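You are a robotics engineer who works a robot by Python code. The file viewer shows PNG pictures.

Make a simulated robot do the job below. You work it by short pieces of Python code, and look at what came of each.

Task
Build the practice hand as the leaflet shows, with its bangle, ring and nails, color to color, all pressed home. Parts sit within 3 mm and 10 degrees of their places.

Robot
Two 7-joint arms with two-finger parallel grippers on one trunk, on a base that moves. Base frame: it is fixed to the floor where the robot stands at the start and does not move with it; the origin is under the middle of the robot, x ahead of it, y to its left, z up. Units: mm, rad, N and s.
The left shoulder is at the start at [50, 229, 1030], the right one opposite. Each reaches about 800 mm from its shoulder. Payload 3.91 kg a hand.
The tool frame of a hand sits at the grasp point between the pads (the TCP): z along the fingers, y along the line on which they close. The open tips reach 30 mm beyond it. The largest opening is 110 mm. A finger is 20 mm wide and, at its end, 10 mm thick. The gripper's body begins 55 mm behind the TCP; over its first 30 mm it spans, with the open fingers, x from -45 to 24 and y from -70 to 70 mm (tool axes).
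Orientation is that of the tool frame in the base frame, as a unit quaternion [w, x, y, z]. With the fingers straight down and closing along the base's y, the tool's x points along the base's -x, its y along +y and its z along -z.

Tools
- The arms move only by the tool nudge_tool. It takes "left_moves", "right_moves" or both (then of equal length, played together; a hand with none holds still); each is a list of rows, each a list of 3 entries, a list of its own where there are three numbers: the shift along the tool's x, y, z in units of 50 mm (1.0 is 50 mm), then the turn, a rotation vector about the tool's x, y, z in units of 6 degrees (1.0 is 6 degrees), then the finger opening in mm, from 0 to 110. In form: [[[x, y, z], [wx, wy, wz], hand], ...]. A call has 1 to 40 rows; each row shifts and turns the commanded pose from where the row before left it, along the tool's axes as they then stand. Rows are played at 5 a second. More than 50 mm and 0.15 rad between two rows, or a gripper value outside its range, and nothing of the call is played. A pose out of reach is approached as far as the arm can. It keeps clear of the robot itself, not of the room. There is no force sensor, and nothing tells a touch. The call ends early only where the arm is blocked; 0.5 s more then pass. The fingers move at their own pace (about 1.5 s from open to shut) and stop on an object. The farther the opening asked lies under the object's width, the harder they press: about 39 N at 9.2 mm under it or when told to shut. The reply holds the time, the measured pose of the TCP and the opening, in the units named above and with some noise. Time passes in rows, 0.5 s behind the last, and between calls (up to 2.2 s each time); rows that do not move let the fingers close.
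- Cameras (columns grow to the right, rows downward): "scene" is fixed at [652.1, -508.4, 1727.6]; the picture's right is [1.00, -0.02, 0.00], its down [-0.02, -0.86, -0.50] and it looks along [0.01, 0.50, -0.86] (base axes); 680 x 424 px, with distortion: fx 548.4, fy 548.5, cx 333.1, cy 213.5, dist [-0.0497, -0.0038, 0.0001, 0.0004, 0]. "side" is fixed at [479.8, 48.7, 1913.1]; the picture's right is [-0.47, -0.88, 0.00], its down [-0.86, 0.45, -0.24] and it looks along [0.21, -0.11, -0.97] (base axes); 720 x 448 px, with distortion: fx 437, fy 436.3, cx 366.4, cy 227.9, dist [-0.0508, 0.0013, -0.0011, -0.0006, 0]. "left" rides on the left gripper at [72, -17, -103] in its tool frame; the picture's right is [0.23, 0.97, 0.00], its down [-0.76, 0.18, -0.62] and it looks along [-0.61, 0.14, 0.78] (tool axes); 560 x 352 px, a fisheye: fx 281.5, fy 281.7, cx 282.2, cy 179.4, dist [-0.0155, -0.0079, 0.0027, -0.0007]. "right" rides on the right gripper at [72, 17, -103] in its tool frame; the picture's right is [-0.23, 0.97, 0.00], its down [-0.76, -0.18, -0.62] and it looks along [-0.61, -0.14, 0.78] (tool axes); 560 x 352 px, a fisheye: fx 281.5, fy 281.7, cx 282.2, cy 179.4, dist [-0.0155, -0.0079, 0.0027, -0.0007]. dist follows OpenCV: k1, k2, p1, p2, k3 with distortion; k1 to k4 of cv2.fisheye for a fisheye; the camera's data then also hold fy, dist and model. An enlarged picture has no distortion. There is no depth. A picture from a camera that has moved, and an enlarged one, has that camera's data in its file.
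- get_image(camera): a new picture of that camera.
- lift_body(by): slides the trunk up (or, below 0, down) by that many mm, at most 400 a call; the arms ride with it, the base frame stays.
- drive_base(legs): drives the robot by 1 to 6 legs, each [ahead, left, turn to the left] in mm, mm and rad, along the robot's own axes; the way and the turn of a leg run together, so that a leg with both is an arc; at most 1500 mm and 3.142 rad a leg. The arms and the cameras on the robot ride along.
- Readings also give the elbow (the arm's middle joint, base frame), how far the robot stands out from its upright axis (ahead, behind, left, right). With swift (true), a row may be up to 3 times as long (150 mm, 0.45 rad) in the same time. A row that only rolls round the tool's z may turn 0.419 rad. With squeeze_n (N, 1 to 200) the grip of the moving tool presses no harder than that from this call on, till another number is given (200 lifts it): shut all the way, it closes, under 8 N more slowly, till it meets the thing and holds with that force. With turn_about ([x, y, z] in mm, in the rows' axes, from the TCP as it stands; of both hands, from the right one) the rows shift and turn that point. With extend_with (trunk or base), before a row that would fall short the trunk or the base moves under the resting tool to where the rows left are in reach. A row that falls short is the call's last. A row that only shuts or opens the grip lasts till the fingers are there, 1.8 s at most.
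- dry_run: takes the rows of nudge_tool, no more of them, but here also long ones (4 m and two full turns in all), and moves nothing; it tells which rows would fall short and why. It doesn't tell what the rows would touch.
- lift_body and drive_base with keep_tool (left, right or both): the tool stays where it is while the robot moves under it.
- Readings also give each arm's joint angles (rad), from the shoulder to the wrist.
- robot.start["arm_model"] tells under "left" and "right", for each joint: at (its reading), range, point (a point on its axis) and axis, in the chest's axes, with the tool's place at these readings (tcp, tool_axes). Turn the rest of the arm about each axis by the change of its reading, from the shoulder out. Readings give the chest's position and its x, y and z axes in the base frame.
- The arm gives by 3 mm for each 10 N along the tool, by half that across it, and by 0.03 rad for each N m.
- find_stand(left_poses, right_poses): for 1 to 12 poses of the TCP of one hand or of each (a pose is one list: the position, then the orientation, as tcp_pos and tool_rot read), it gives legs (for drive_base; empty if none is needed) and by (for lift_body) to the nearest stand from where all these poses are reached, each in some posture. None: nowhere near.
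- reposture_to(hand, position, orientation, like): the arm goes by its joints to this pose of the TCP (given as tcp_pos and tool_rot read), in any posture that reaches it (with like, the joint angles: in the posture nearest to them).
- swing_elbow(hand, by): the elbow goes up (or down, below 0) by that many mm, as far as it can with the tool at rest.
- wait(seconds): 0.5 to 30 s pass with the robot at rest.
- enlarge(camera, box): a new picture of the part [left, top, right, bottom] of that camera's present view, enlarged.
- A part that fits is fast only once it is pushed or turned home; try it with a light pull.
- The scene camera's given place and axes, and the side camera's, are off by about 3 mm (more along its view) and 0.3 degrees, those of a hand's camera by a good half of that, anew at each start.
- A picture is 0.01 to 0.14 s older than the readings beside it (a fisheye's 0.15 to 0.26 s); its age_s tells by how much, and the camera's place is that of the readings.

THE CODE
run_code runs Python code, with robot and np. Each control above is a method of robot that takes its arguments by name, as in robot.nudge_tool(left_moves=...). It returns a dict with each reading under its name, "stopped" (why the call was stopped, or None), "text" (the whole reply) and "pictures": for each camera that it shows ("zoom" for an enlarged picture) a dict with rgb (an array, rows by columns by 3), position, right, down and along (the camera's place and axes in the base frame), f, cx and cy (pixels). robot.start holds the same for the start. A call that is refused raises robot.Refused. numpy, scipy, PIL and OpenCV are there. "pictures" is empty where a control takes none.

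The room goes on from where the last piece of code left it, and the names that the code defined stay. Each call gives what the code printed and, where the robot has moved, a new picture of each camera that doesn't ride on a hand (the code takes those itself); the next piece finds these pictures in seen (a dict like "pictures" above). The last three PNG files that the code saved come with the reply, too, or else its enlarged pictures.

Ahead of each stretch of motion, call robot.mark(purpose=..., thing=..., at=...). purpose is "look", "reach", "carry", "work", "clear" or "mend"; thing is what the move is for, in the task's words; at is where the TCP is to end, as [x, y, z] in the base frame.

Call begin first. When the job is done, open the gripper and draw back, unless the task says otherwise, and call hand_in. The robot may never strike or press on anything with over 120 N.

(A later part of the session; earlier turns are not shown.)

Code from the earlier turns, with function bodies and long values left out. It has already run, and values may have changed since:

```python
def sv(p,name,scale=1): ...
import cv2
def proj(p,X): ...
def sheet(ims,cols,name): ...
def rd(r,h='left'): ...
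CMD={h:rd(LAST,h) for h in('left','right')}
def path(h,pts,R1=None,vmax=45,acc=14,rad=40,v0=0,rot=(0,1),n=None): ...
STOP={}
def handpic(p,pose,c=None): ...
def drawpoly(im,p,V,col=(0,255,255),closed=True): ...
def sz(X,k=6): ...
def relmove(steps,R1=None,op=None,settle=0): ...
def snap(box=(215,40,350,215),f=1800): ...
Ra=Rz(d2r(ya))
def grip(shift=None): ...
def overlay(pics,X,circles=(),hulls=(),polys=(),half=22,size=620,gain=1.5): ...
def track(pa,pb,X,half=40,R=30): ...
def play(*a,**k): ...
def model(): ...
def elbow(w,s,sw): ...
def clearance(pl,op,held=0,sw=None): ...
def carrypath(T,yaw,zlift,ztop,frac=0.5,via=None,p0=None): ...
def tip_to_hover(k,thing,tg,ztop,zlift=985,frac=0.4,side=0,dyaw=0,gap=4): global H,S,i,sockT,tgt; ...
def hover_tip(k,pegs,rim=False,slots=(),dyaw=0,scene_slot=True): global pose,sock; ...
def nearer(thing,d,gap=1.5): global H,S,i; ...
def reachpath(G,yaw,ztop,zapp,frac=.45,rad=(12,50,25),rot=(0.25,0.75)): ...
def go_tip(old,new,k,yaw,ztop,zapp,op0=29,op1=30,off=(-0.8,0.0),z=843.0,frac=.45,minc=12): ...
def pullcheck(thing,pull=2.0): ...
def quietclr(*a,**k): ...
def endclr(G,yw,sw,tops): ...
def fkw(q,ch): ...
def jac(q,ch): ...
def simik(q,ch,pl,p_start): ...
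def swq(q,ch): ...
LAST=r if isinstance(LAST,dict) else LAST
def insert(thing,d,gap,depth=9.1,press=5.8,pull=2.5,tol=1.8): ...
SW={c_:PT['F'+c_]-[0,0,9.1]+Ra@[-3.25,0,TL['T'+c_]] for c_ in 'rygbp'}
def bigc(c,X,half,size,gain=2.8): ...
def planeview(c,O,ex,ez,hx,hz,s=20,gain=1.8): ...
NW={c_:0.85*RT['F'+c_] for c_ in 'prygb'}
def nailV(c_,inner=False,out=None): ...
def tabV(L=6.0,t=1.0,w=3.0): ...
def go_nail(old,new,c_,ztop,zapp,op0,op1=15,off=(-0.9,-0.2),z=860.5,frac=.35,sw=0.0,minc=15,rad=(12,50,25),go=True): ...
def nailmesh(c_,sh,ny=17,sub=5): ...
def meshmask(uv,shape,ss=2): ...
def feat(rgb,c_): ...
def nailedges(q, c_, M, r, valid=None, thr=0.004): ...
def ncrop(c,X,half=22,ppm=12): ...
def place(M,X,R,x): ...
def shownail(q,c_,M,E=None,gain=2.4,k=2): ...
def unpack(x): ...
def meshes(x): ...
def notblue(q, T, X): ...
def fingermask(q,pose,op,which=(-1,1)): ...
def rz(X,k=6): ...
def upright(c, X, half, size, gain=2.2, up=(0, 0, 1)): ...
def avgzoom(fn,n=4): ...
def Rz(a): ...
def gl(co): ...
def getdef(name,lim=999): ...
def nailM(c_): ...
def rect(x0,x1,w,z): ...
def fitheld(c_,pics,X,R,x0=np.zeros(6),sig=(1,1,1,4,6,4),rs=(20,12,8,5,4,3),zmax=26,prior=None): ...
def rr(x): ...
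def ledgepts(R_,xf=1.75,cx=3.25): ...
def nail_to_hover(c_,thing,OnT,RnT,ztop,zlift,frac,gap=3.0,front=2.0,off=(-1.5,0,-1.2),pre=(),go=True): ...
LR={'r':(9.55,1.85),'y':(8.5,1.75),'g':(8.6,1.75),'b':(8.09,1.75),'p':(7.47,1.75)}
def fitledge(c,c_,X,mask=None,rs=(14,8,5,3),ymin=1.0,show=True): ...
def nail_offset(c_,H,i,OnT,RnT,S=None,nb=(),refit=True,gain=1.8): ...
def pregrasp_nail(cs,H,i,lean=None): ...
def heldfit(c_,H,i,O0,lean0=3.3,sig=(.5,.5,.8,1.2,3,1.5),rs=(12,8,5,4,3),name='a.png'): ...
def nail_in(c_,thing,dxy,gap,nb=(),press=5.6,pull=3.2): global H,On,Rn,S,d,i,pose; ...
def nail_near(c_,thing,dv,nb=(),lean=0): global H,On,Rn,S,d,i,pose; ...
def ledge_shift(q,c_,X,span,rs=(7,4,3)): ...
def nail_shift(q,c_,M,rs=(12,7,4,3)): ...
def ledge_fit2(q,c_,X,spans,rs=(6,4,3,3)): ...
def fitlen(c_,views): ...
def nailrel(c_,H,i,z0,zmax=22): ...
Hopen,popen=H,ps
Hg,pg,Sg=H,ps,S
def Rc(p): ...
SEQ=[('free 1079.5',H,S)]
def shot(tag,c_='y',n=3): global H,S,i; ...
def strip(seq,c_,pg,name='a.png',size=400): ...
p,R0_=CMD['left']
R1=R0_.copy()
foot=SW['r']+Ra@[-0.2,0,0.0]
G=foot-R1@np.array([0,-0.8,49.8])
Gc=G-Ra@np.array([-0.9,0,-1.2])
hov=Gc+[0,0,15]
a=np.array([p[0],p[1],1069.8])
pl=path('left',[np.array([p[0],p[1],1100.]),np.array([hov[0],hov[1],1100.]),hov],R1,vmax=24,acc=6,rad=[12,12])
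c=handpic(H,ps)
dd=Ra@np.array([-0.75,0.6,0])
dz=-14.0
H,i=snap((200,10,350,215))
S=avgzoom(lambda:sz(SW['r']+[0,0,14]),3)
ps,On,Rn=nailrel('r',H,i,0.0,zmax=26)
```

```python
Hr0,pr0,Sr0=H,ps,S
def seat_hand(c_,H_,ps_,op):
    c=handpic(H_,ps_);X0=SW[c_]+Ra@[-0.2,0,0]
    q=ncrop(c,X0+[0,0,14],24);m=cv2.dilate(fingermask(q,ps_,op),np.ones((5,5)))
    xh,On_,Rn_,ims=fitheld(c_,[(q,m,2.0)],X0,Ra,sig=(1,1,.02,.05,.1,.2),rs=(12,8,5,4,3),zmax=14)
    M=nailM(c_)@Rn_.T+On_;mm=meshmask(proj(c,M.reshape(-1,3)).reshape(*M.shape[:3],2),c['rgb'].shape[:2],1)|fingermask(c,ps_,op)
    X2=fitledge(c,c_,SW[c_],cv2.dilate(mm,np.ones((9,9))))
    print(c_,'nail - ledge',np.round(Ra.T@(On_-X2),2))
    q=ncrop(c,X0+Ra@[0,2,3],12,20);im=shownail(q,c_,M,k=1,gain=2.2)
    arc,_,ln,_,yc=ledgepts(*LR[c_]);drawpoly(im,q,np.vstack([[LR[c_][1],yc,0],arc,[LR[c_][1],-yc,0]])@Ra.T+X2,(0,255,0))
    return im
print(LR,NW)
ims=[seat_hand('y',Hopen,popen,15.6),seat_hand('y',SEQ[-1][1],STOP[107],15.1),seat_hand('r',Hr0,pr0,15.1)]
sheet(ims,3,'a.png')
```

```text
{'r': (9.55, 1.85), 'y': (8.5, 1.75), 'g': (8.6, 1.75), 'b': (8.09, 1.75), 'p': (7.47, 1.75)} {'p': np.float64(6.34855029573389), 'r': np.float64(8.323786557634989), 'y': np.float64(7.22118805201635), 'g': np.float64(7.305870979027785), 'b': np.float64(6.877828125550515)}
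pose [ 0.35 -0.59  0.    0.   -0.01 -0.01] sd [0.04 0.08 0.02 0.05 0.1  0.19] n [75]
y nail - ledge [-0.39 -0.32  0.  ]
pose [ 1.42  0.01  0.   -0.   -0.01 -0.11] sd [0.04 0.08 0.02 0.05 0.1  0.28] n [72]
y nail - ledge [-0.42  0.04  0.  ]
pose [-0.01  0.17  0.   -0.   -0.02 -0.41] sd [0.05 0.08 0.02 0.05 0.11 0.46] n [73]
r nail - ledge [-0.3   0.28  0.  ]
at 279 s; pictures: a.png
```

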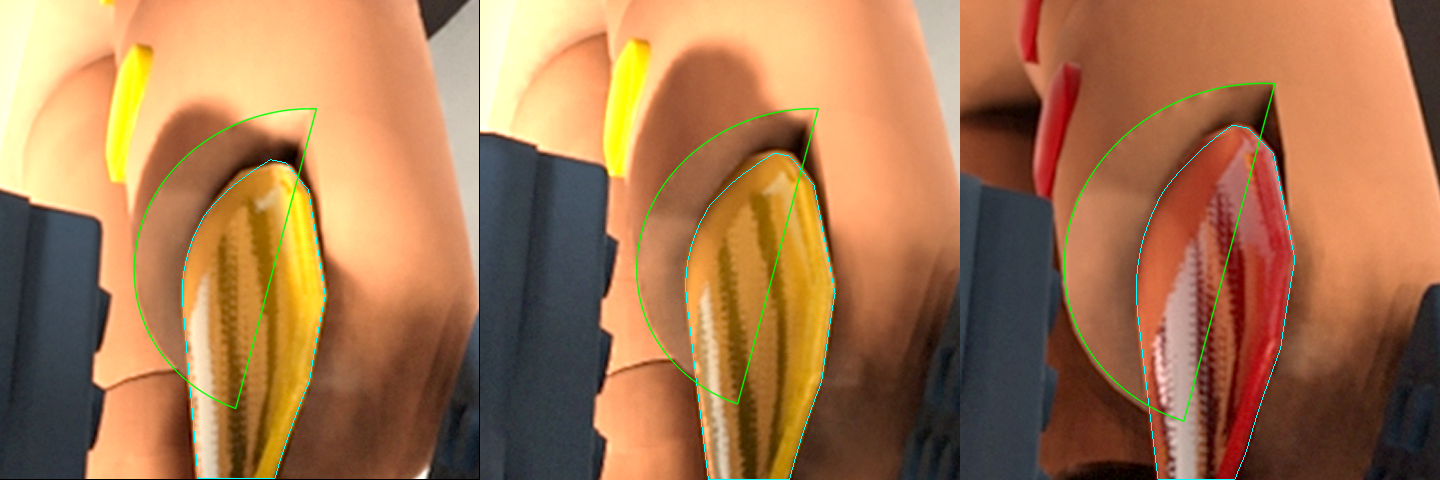

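```python
r=grip(Ra@np.array([0.5,-0.1,0]))
H,i=snap((200,10,350,215));S=avgzoom(lambda:sz(SW['r']+[0,0,10]),3)
ps,On,Rn=nailrel('r',H,i,0.0,zmax=14)
SEQ=[('open',Hr0,Sr0),('gripped',H,S)];pgr=ps
strip(SEQ,'r',pgr,'b.png',500)
```

```text
t 279.6 cmd [ 613.25   99.71 1022.23] meas-cmd [-0.15 -0.81 -2.83] rot [-0.6 -2.2  1.9] open 2.0 stop None
stop 110 true-cmd [-0.64 -0.14 -2.33] yaw 18.33 tilt [67.7 19.9]
hand fix [-0.01  0.05 -0.04  0.25  0.05 -0.25] res [ 0.2  0.2 -0.2 -0.2]
pose [ 0.07  0.4  -0.02  0.01 -0.61  0.14] sd [0.27 0.17 0.3  0.3  0.85 0.55] n [20]
foot in tool [-0.12 -0.63 49.67] true-cmd [-0.65  0.13 -2.37]
at 280 s; pictures: scene, side, a.png, b.png
```

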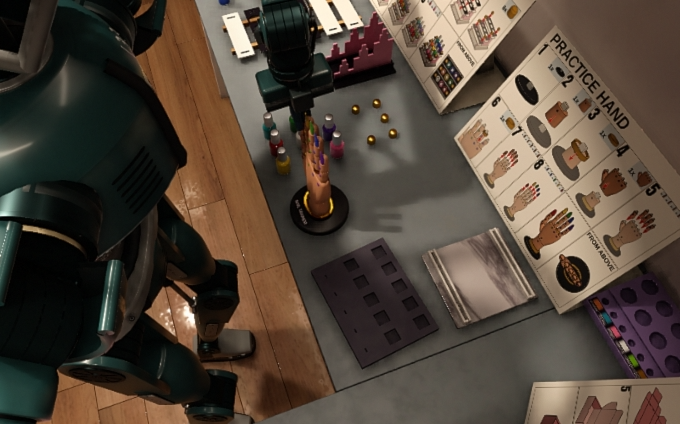

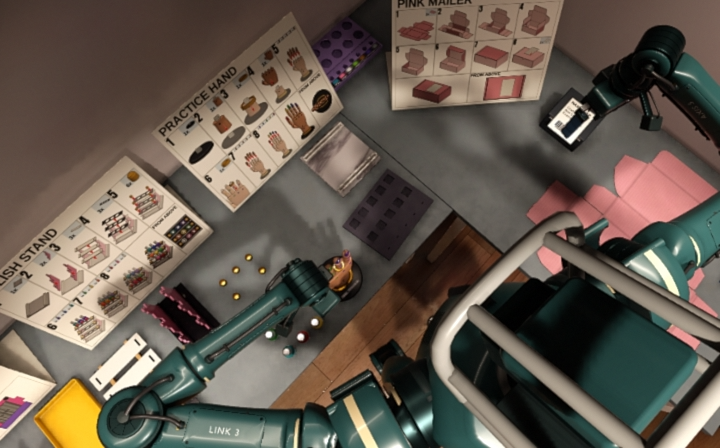

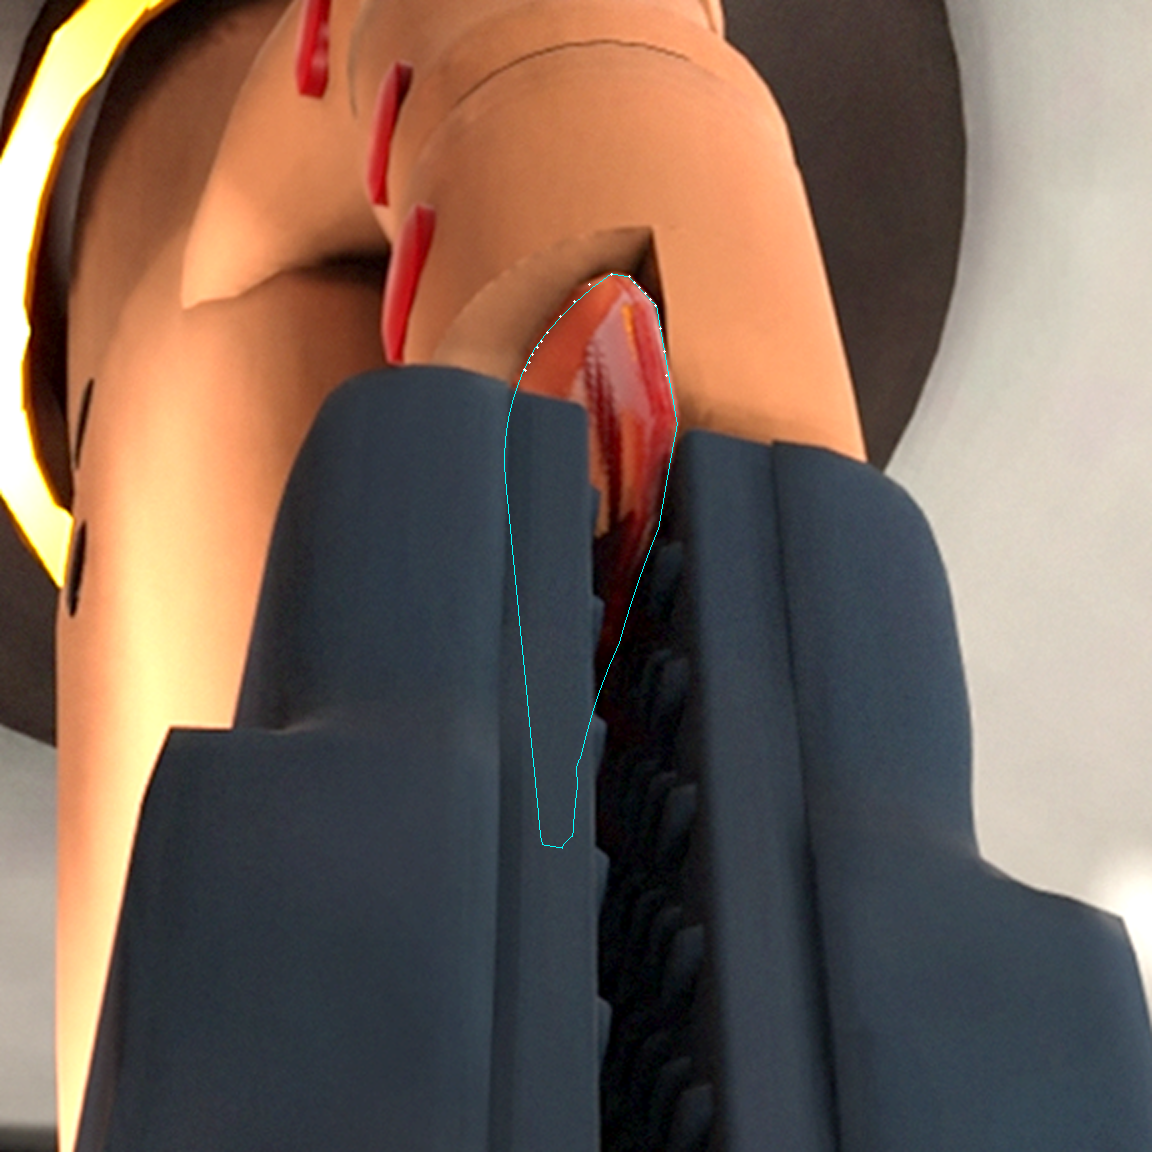

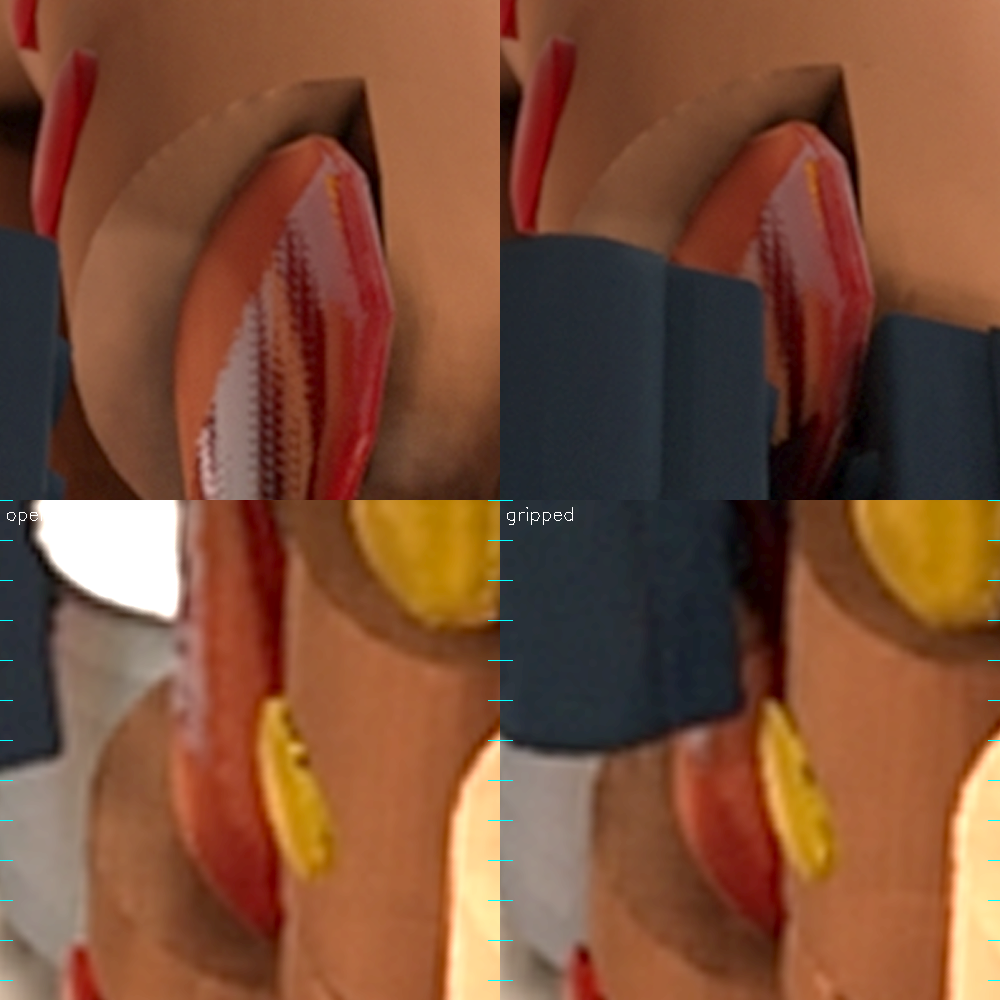

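```python
p=CMD['left'][0];z1=rd(LAST)[0][2]
robot.mark(purpose='work',thing='light pull: red nail',at=[float(p[0]),float(p[1]),float(z1)])
r=relmove([[0,0,0.9],[0,0,1.8]],settle=2);print('gave',rd(r)[0][2]-z1)
shot('pull +1.8','r')
Opr=SW['r']+Ra@[0,NW['r']*.85,4];Cr=SW['r']+Ra@[1.85,LR['r'][0],0]
ca,cb=handpic(SEQ[-2][1],pgr),handpic(H,pgr)
print('tip corner moved px',track(ca,cb,Cr,20,22),'nail moved px',track(ca,cb,Opr,20,22))
strip(SEQ[1:],'r',pgr,'b.png',500)
```

```text
t 280.5 cmd [ 613.25   99.71 1024.03] meas-cmd [-0.15 -0.31 -4.13] rot [-6.6 -0.3  0.1] open 2.0 stop None
gave 0.5
stop 111 true-cmd [-0.44  0.34 -4.51] yaw 18.28 tilt [65.5 14.7]
tip corner moved px (array([0.117, 0.229]), np.float32(0.9971146)) nail moved px (array([ 0.064, -0.11 ]), np.float32(0.9759956))
at 281 s; pictures: scene, side, b.png
```

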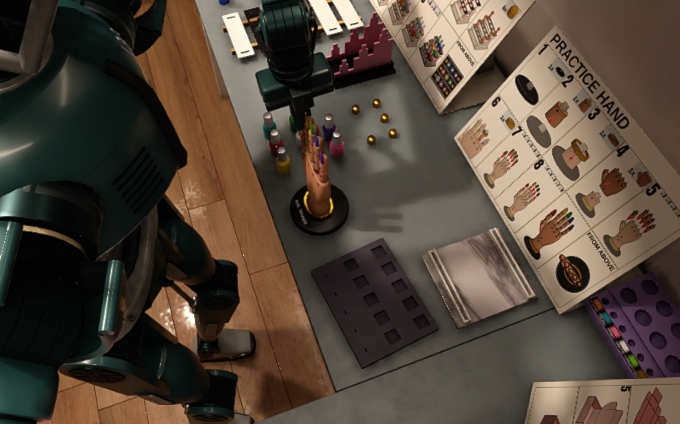

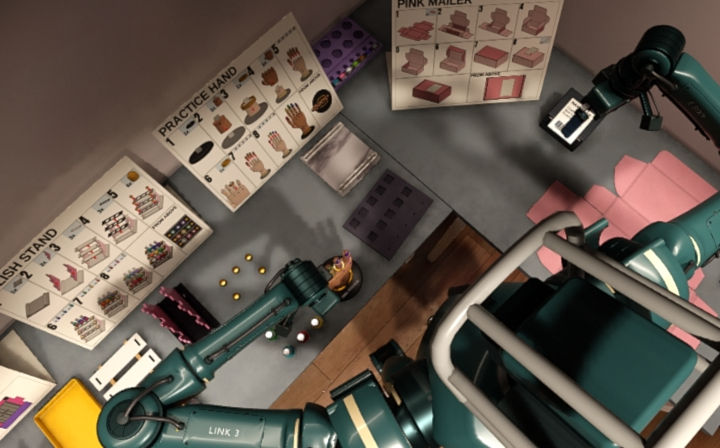

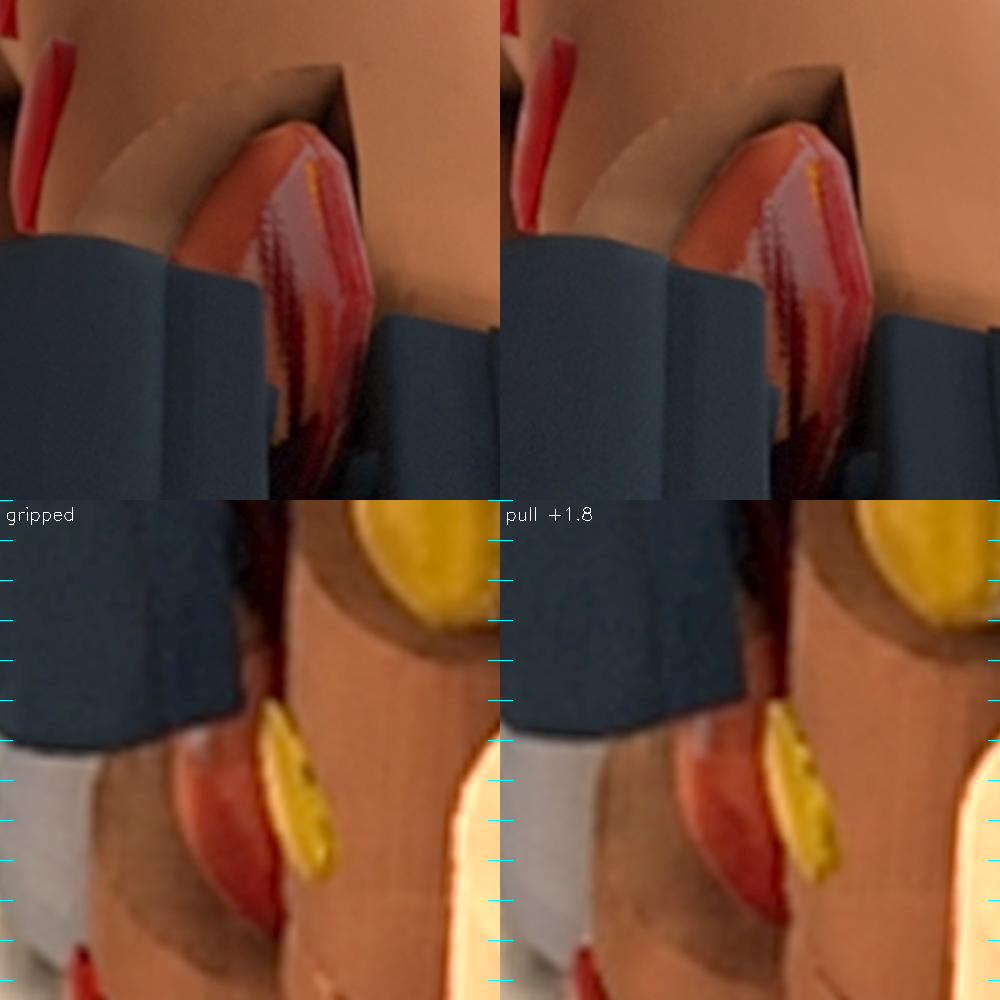

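```python
S2=avgzoom(lambda:sz(SW['r']+[0,0,10]),8)
A_=upright(SEQ[1][2],SW['r']+[0,0,2],16,640,gain=2.4);B_=upright(S2,SW['r']+[0,0,2],16,640,gain=2.4)
a_,b_=A_['rgb'],B_['rgb']
def trk(a_,b_,x0,y0,x1,y1,r=25):
    g=lambda im:cv2.GaussianBlur(im.astype(np.float32),(0,0),2)
    T=g(a_)[y0:y1,x0:x1];W=g(b_)[max(0,y0-r):y1+r,max(0,x0-r):x1+r];m=cv2.matchTemplate(W,T,cv2.TM_CCOEFF_NORMED);_,v,_,l=cv2.minMaxLoc(m);return (l[0]+max(0,x0-r)-x0,l[1]+max(0,y0-r)-y0,round(v,3))
sheet([a_,b_,np.clip(128+3*(b_.astype(int)-a_.astype(int)),0,255).astype(np.uint8)],3,'a.png')
print('finger',trk(a_,b_,200,200,320,290),'nail foot',trk(a_,b_,270,330,340,440),'thumb dot',trk(a_,b_,160,420,240,560),'yellow dot',trk(a_,b_,335,230,400,400))
```

```text
finger (1, -11, 0.977) nail foot (1, -9, 0.977) thumb dot (3, 0, 0.986) yellow dot (2, -2, 0.966)
at 281 s; pictures: a.png
```

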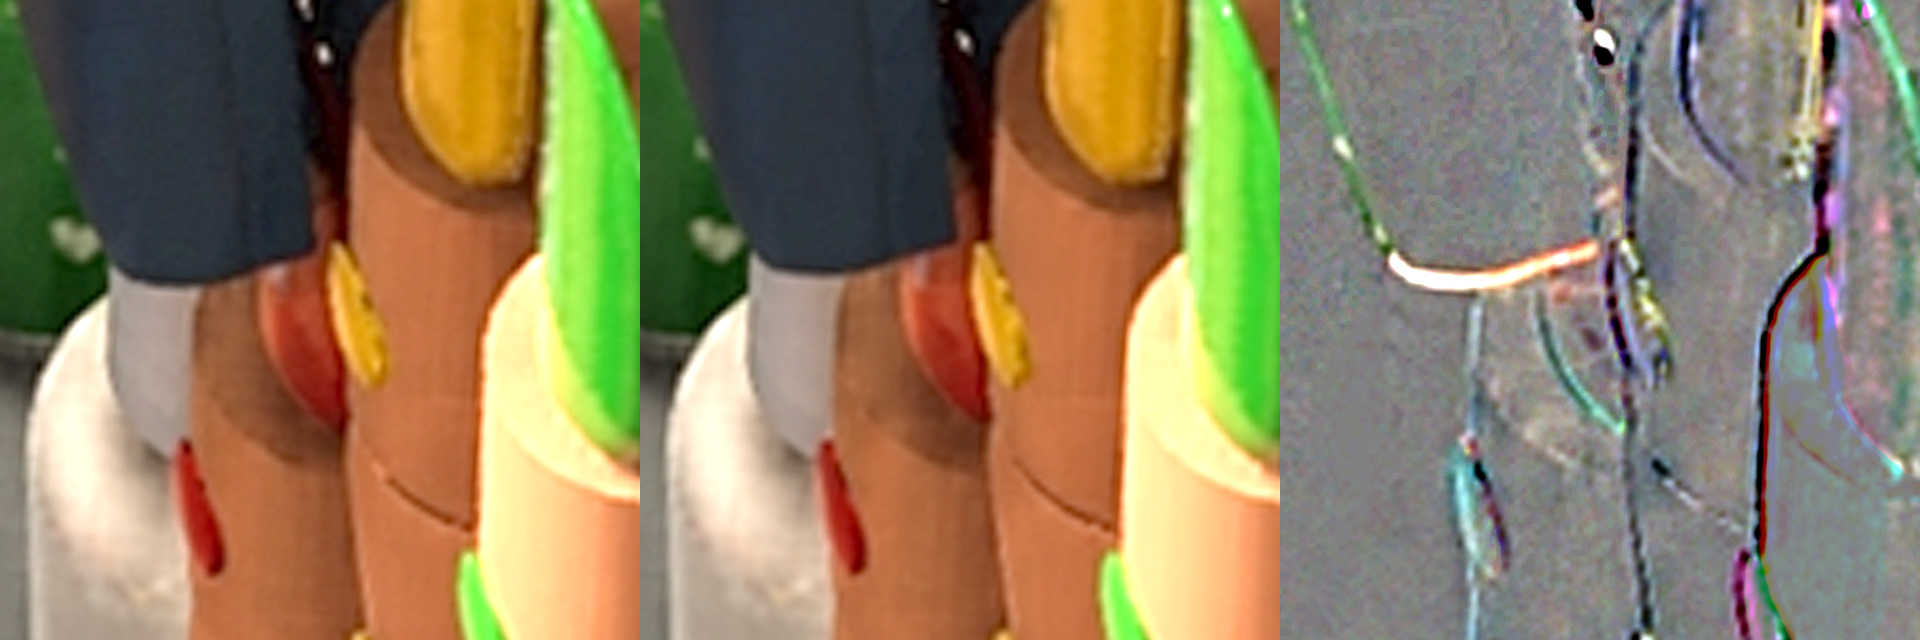

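```python
z1=rd(LAST)[0][2]
r=relmove([[0,0,0.8],[0,0,1.5]],settle=2);print('gave',rd(r)[0][2]-z1)
shot('pull +3.3','r',6)
ca,cb=handpic(SEQ[1][1],pgr),handpic(H,pgr)
print('tip corner moved px',track(ca,cb,Cr,20,22),'nail moved px',track(ca,cb,Opr,20,22))
b_=upright(S,SW['r']+[0,0,2],16,640,gain=2.4)['rgb']
print('finger',trk(a_,b_,200,200,320,290,50),'nail foot',trk(a_,b_,270,330,335,440,50),'thumb dot',trk(a_,b_,160,420,240,560),'yellow dot',trk(a_,b_,335,230,400,400))
strip(SEQ[1:],'r',pgr,'b.png',500)
```

```text
t 281.4 cmd [ 613.25   99.71 1025.53] meas-cmd [ 0.25 -0.21 -2.53] rot [-3.8  0.2  0.2] open 2.0 stop None
gave 3.1000000000000227
stop 112 true-cmd [ 0.08 -0.05 -2.86] yaw 18.27 tilt [65.5 18.7]
tip corner moved px (array([-1.127, -6.932]), np.float32(0.9903402)) nail moved px (array([-0.227, -0.437]), np.float32(0.8667761))
finger (1, -29, 0.982) nail foot (-2, -28, 0.9) thumb dot (3, -1, 0.985) yellow dot (2, -1, 0.959)
at 281 s; pictures: scene, side, b.png
```

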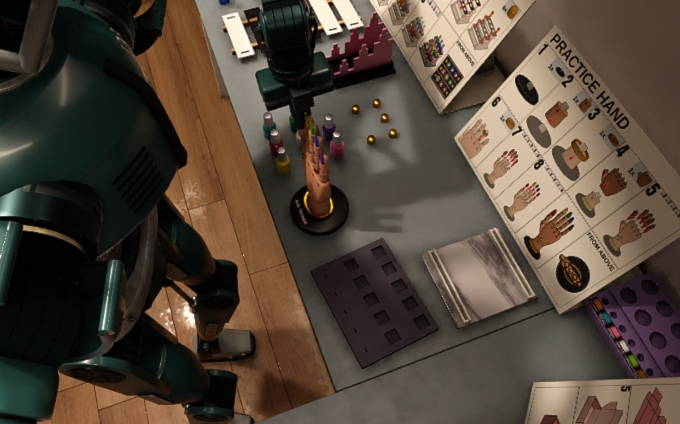

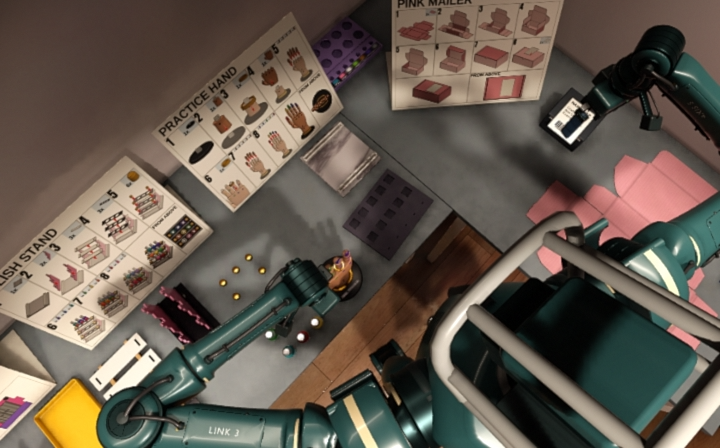

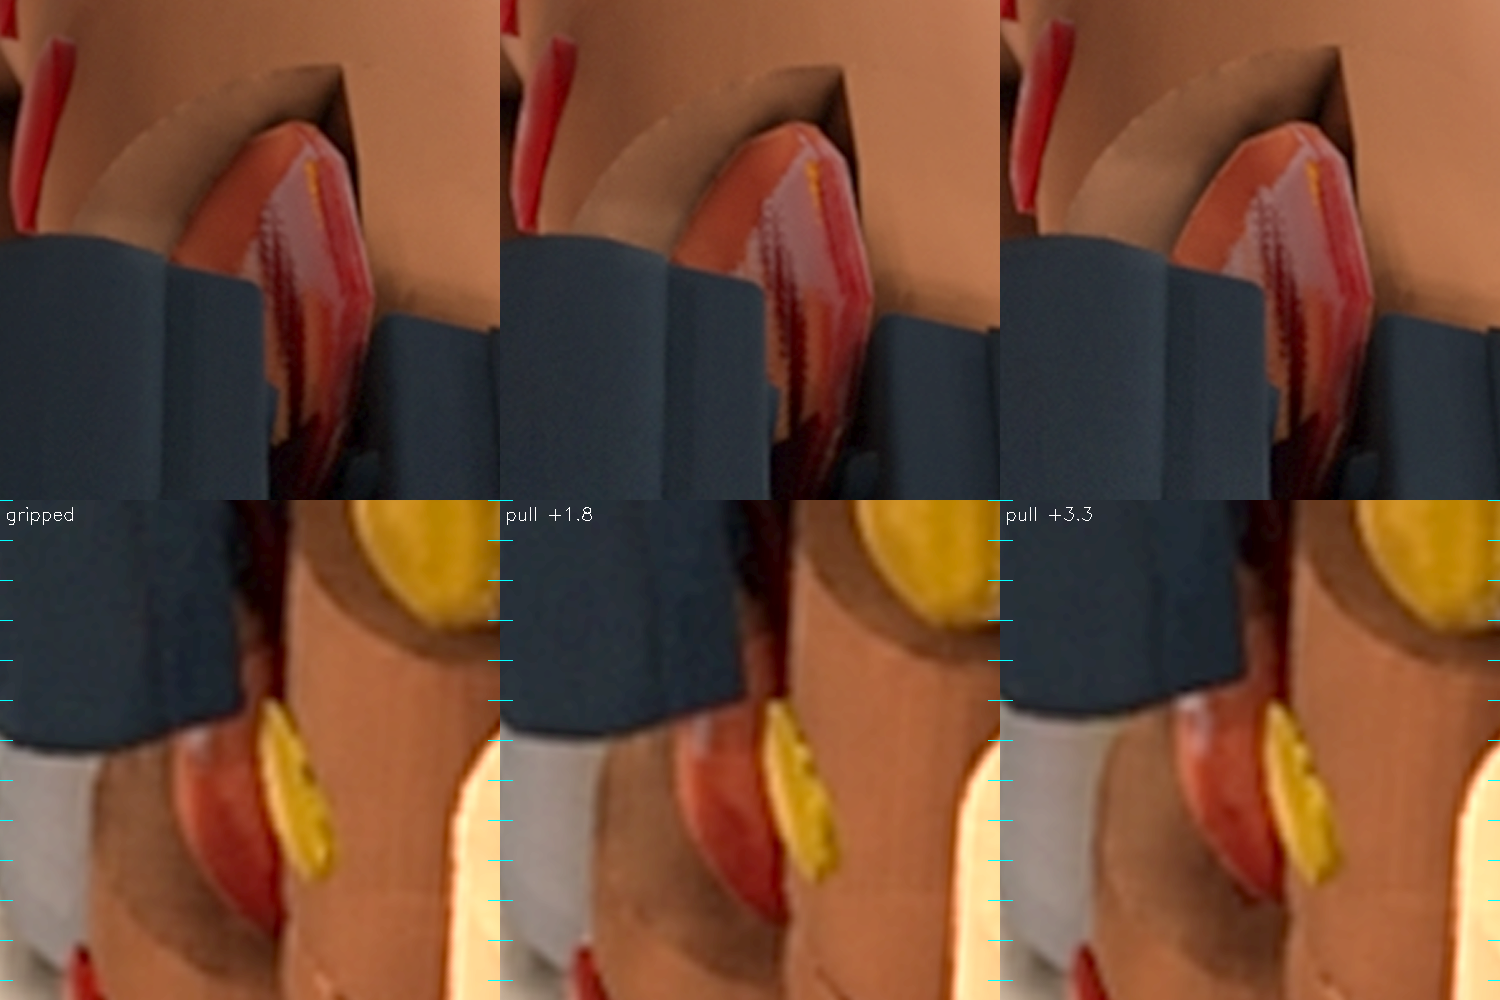

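```python
p=CMD['left'][0];print(p,LAST['clock'],LAST['left_opening'])
robot.mark(purpose='mend',thing='red nail: freed by the pull, lift it clear to press it home again',at=[float(p[0]),float(p[1]),float(p[2]+5.3)])
r=relmove([[0,0,z] for z in(2.5,7.5,12,14,13.5,10.2,6.9,5.3)],settle=2)
H,i=snap((200,10,350,215));S=avgzoom(lambda:sz(SW['r']+[0,0,10]),3)
OnT,RnT,xh=heldfit('r',H,i,np.array([0.0,0.55,49.7]),lean0=3.6,sig=(.3,.4,.3,.6,1,.6),rs=(8,6,4,3,3),name='b.png')
d,pose,On,Rn=nail_offset('r',H,i,OnT,RnT,S,refit=False)
SEQ.append(('free',H,S))
```

```text
[ 613.253   99.708 1025.526] 281.4 2.0
t 283.5 cmd [ 613.25   99.71 1030.83] meas-cmd [ 0.65  0.39 -2.93] rot [-1.7 -3.8  0.3] open 2.0 stop None
stop 113 true-cmd [ 0.1   0.14 -2.78] yaw 18.29 tilt [68.3 20. ]
pose [-0.16  0.05 -0.03 -0.13  3.28 -0.07] sd [0.1  0.19 0.29 0.59 0.27 0.57] n [30]
foot in tool [ 0.01 -0.75 49.7 ]
hand fix [-0.13 -0.66  0.18 -2.15  0.42 -0.02] res [-0.   0.  -0.1  0.2]
ledge [0.13 0.33 0.  ]
hand fix [-0.19 -1.05  0.25 -0.52  0.11 -0.08] res [ 0.1 -0.2 -0.   0.1 -0.2  0.3]
to go (X,Y,z) [-0.51  0.52 -3.39] lean [-0.3 -0.8 -0. ] true-cmd [-0.37 -0.84 -2.53]
at 284 s; pictures: scene, side, b.png, a.png
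```

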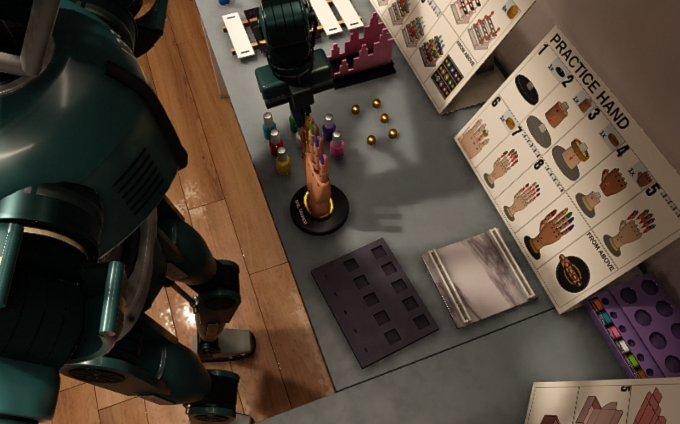

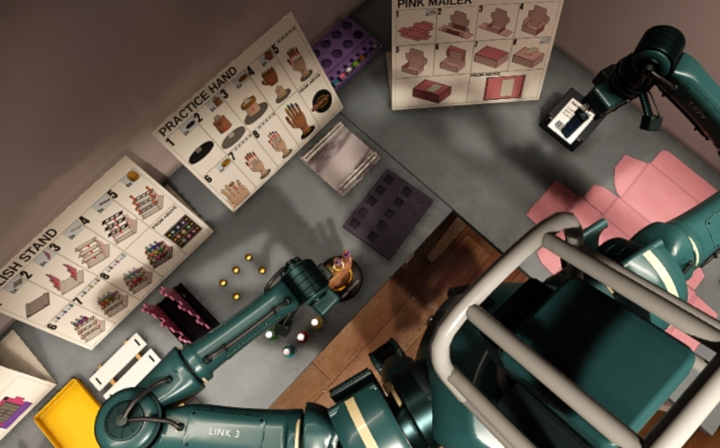

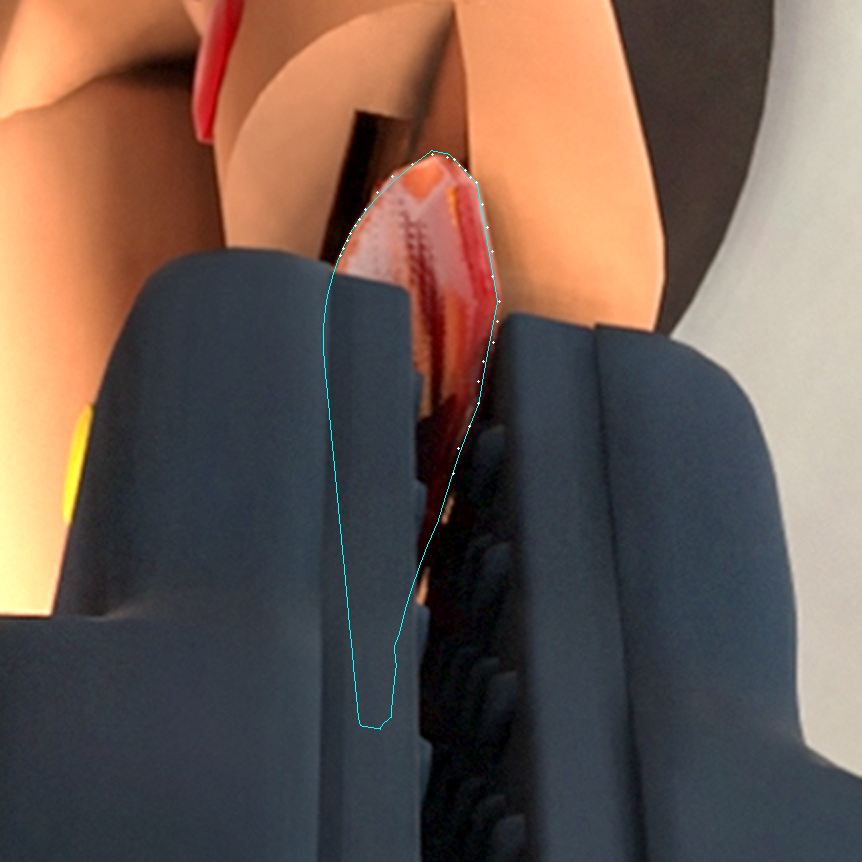

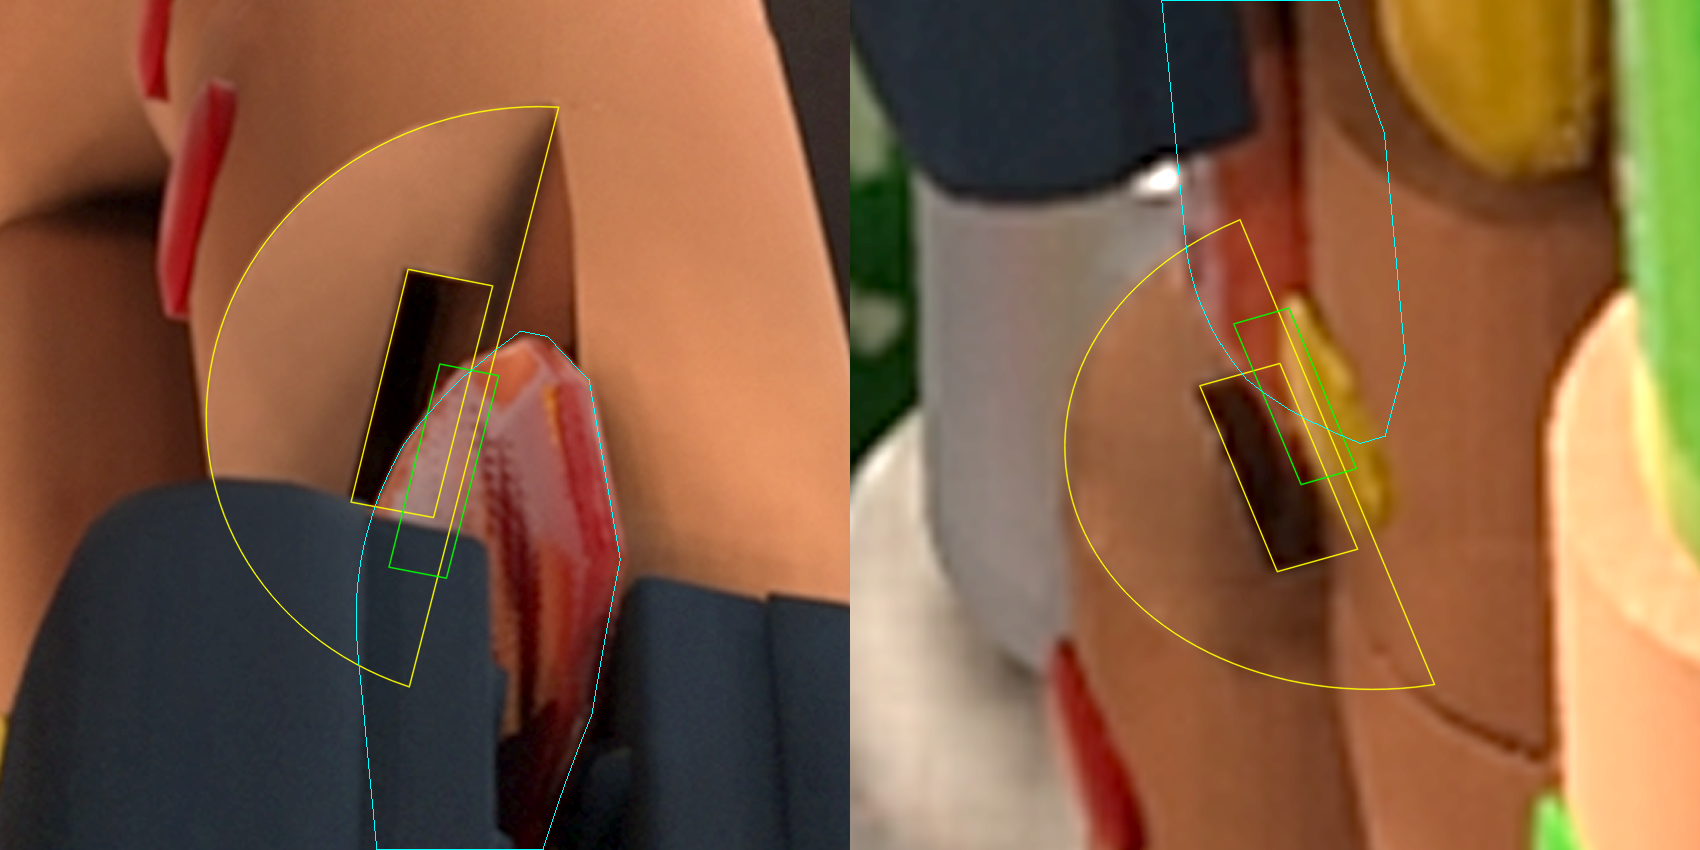

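```python
z0=rd(LAST)[0][2];dd=Ra@[-0.5,0.35,0];p=CMD['left'][0]
robot.mark(purpose='carry',thing='red nail',at=[float(p[0]+dd[0]),float(p[1]+dd[1]),1020.0])
r=relmove([dd+[0,0,-z] for z in(0.9,2.8,5.4,7.4)],settle=1);print('down',round(z0-rd(r)[0][2],2))
H,i=snap((200,10,350,215));S=avgzoom(lambda:sz(SW['r']+[0,0,10]),3);SEQ.append(('in %.1f'%CMD['left'][0][2],H,S))
d,pose,On,Rn=nail_offset('r',H,i,OnT,RnT,S,refit=False)
strip([SEQ[1]]+SEQ[-2:],'r',pgr,'b.png',500)
```

```text
t 284.7 cmd [ 612.67   99.88 1023.43] meas-cmd [0.03 0.62 0.87] rot [-3.3 -2.6  0.2] open 2.0 stop None
down 3.6
stop 114 true-cmd [ 0.04 -0.1   0.39] yaw 18.27 tilt [68.1 19.1]
hand fix [-0.07 -0.26  0.04 -0.72  0.22 -0.14] res [ 0.1  0.2 -0.1 -0.2]
ledge [0.26 0.5  0.  ]
hand fix [-0.22 -0.88  0.12  1.85 -0.49 -0.14] res [ 0.3 -0.1  0.  -0.3 -0.3  0.4]
to go (X,Y,z) [0.05 0.15 0.97] lean [-0.2 -0.8 -0. ] true-cmd [-0.47 -0.88  0.51]
at 285 s; pictures: scene, side, a.png, b.png
```

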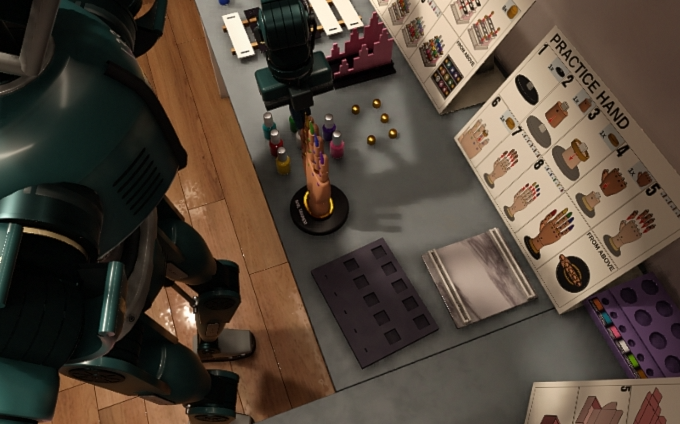

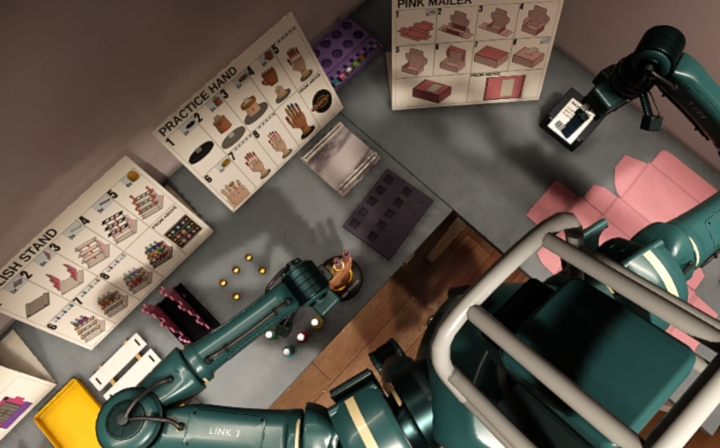

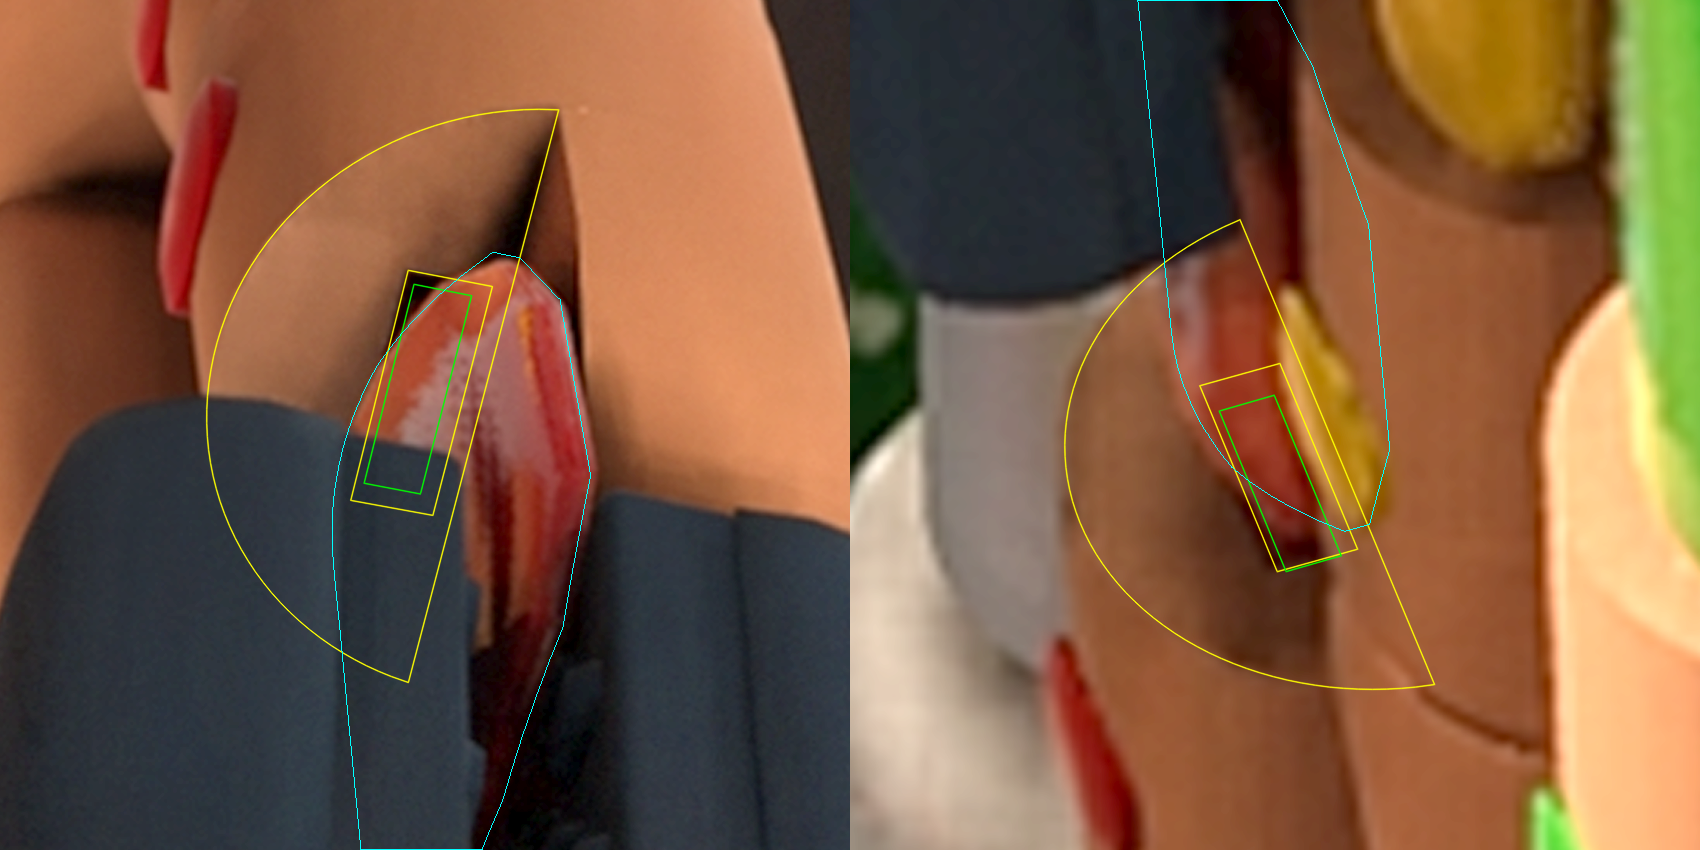

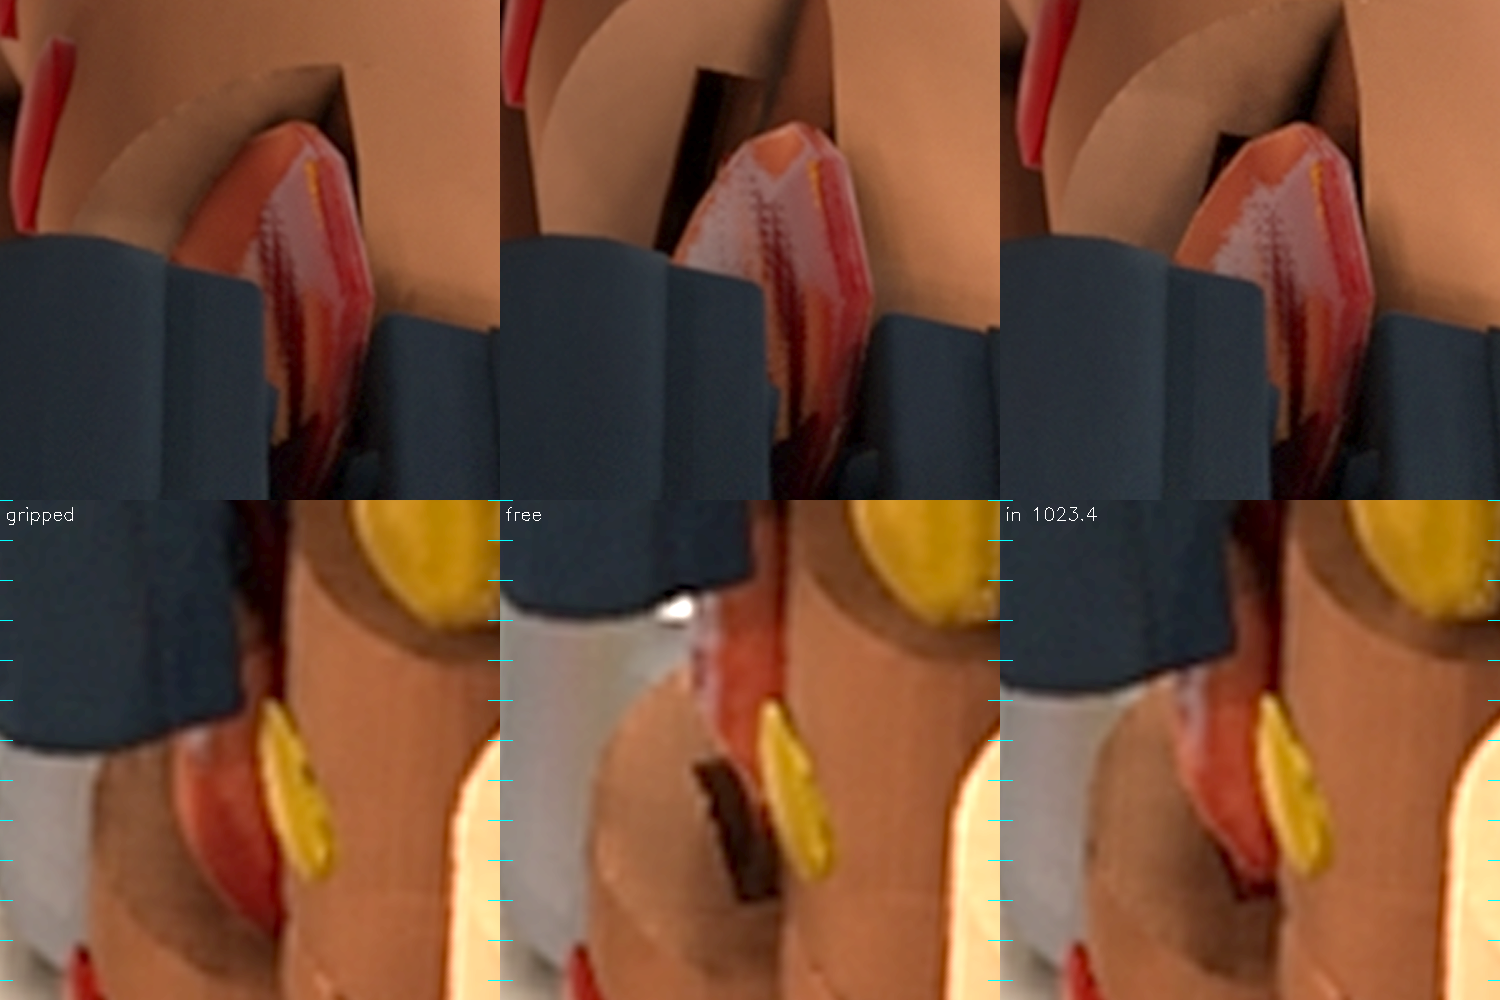

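```python
p=CMD['left'][0];z0=rd(LAST)[0][2]
robot.mark(purpose='work',thing='press home: red nail',at=[float(p[0]),float(p[1]),1019.7])
r=relmove([[0,0,-z] for z in (2.4,5.2,8.0,10.0)],settle=2);print('went down',z0-rd(r)[0][2],rd(r)[0][2])
shot('press %.1f'%CMD['left'][0][2],'r',6)
ca,cb=handpic(SEQ[1][1],pgr),handpic(H,pgr)
print('vs gripped: tip corner moved px',track(ca,cb,Cr,20,22),'nail moved px',track(ca,cb,Opr,20,22))
b_=upright(S,SW['r']+[0,0,2],16,640,gain=2.4)['rgb']
print('finger',trk(a_,b_,200,200,320,290,50),'nail foot',trk(a_,b_,270,330,335,440,50),'thumb dot',trk(a_,b_,160,420,240,560),'yellow dot',trk(a_,b_,335,230,400,400))
strip([SEQ[1]]+SEQ[-2:],'r',pgr,'b.png',500)
```

```text
t 285.9 cmd [ 612.67   99.88 1013.43] meas-cmd [ 0.53 -1.68  6.67] rot [ 2.7 -4.6 -0.8] open 2.0 stop None
went down 4.199999999999932 1020.1
stop 115 true-cmd [-0.17 -1.33  6.27] yaw 18.16 tilt [70.5 24.2]
vs gripped: tip corner moved px (array([ 4.573, -1.055]), np.float32(0.99090534)) nail moved px (array([1.912, 1.184]), np.float32(0.93785346))
finger (-8, 11, 0.978) nail foot (-3, 6, 0.962) thumb dot (-2, -2, 0.978) yellow dot (-4, -7, 0.957)
at 286 s; pictures: scene, side, b.png
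```

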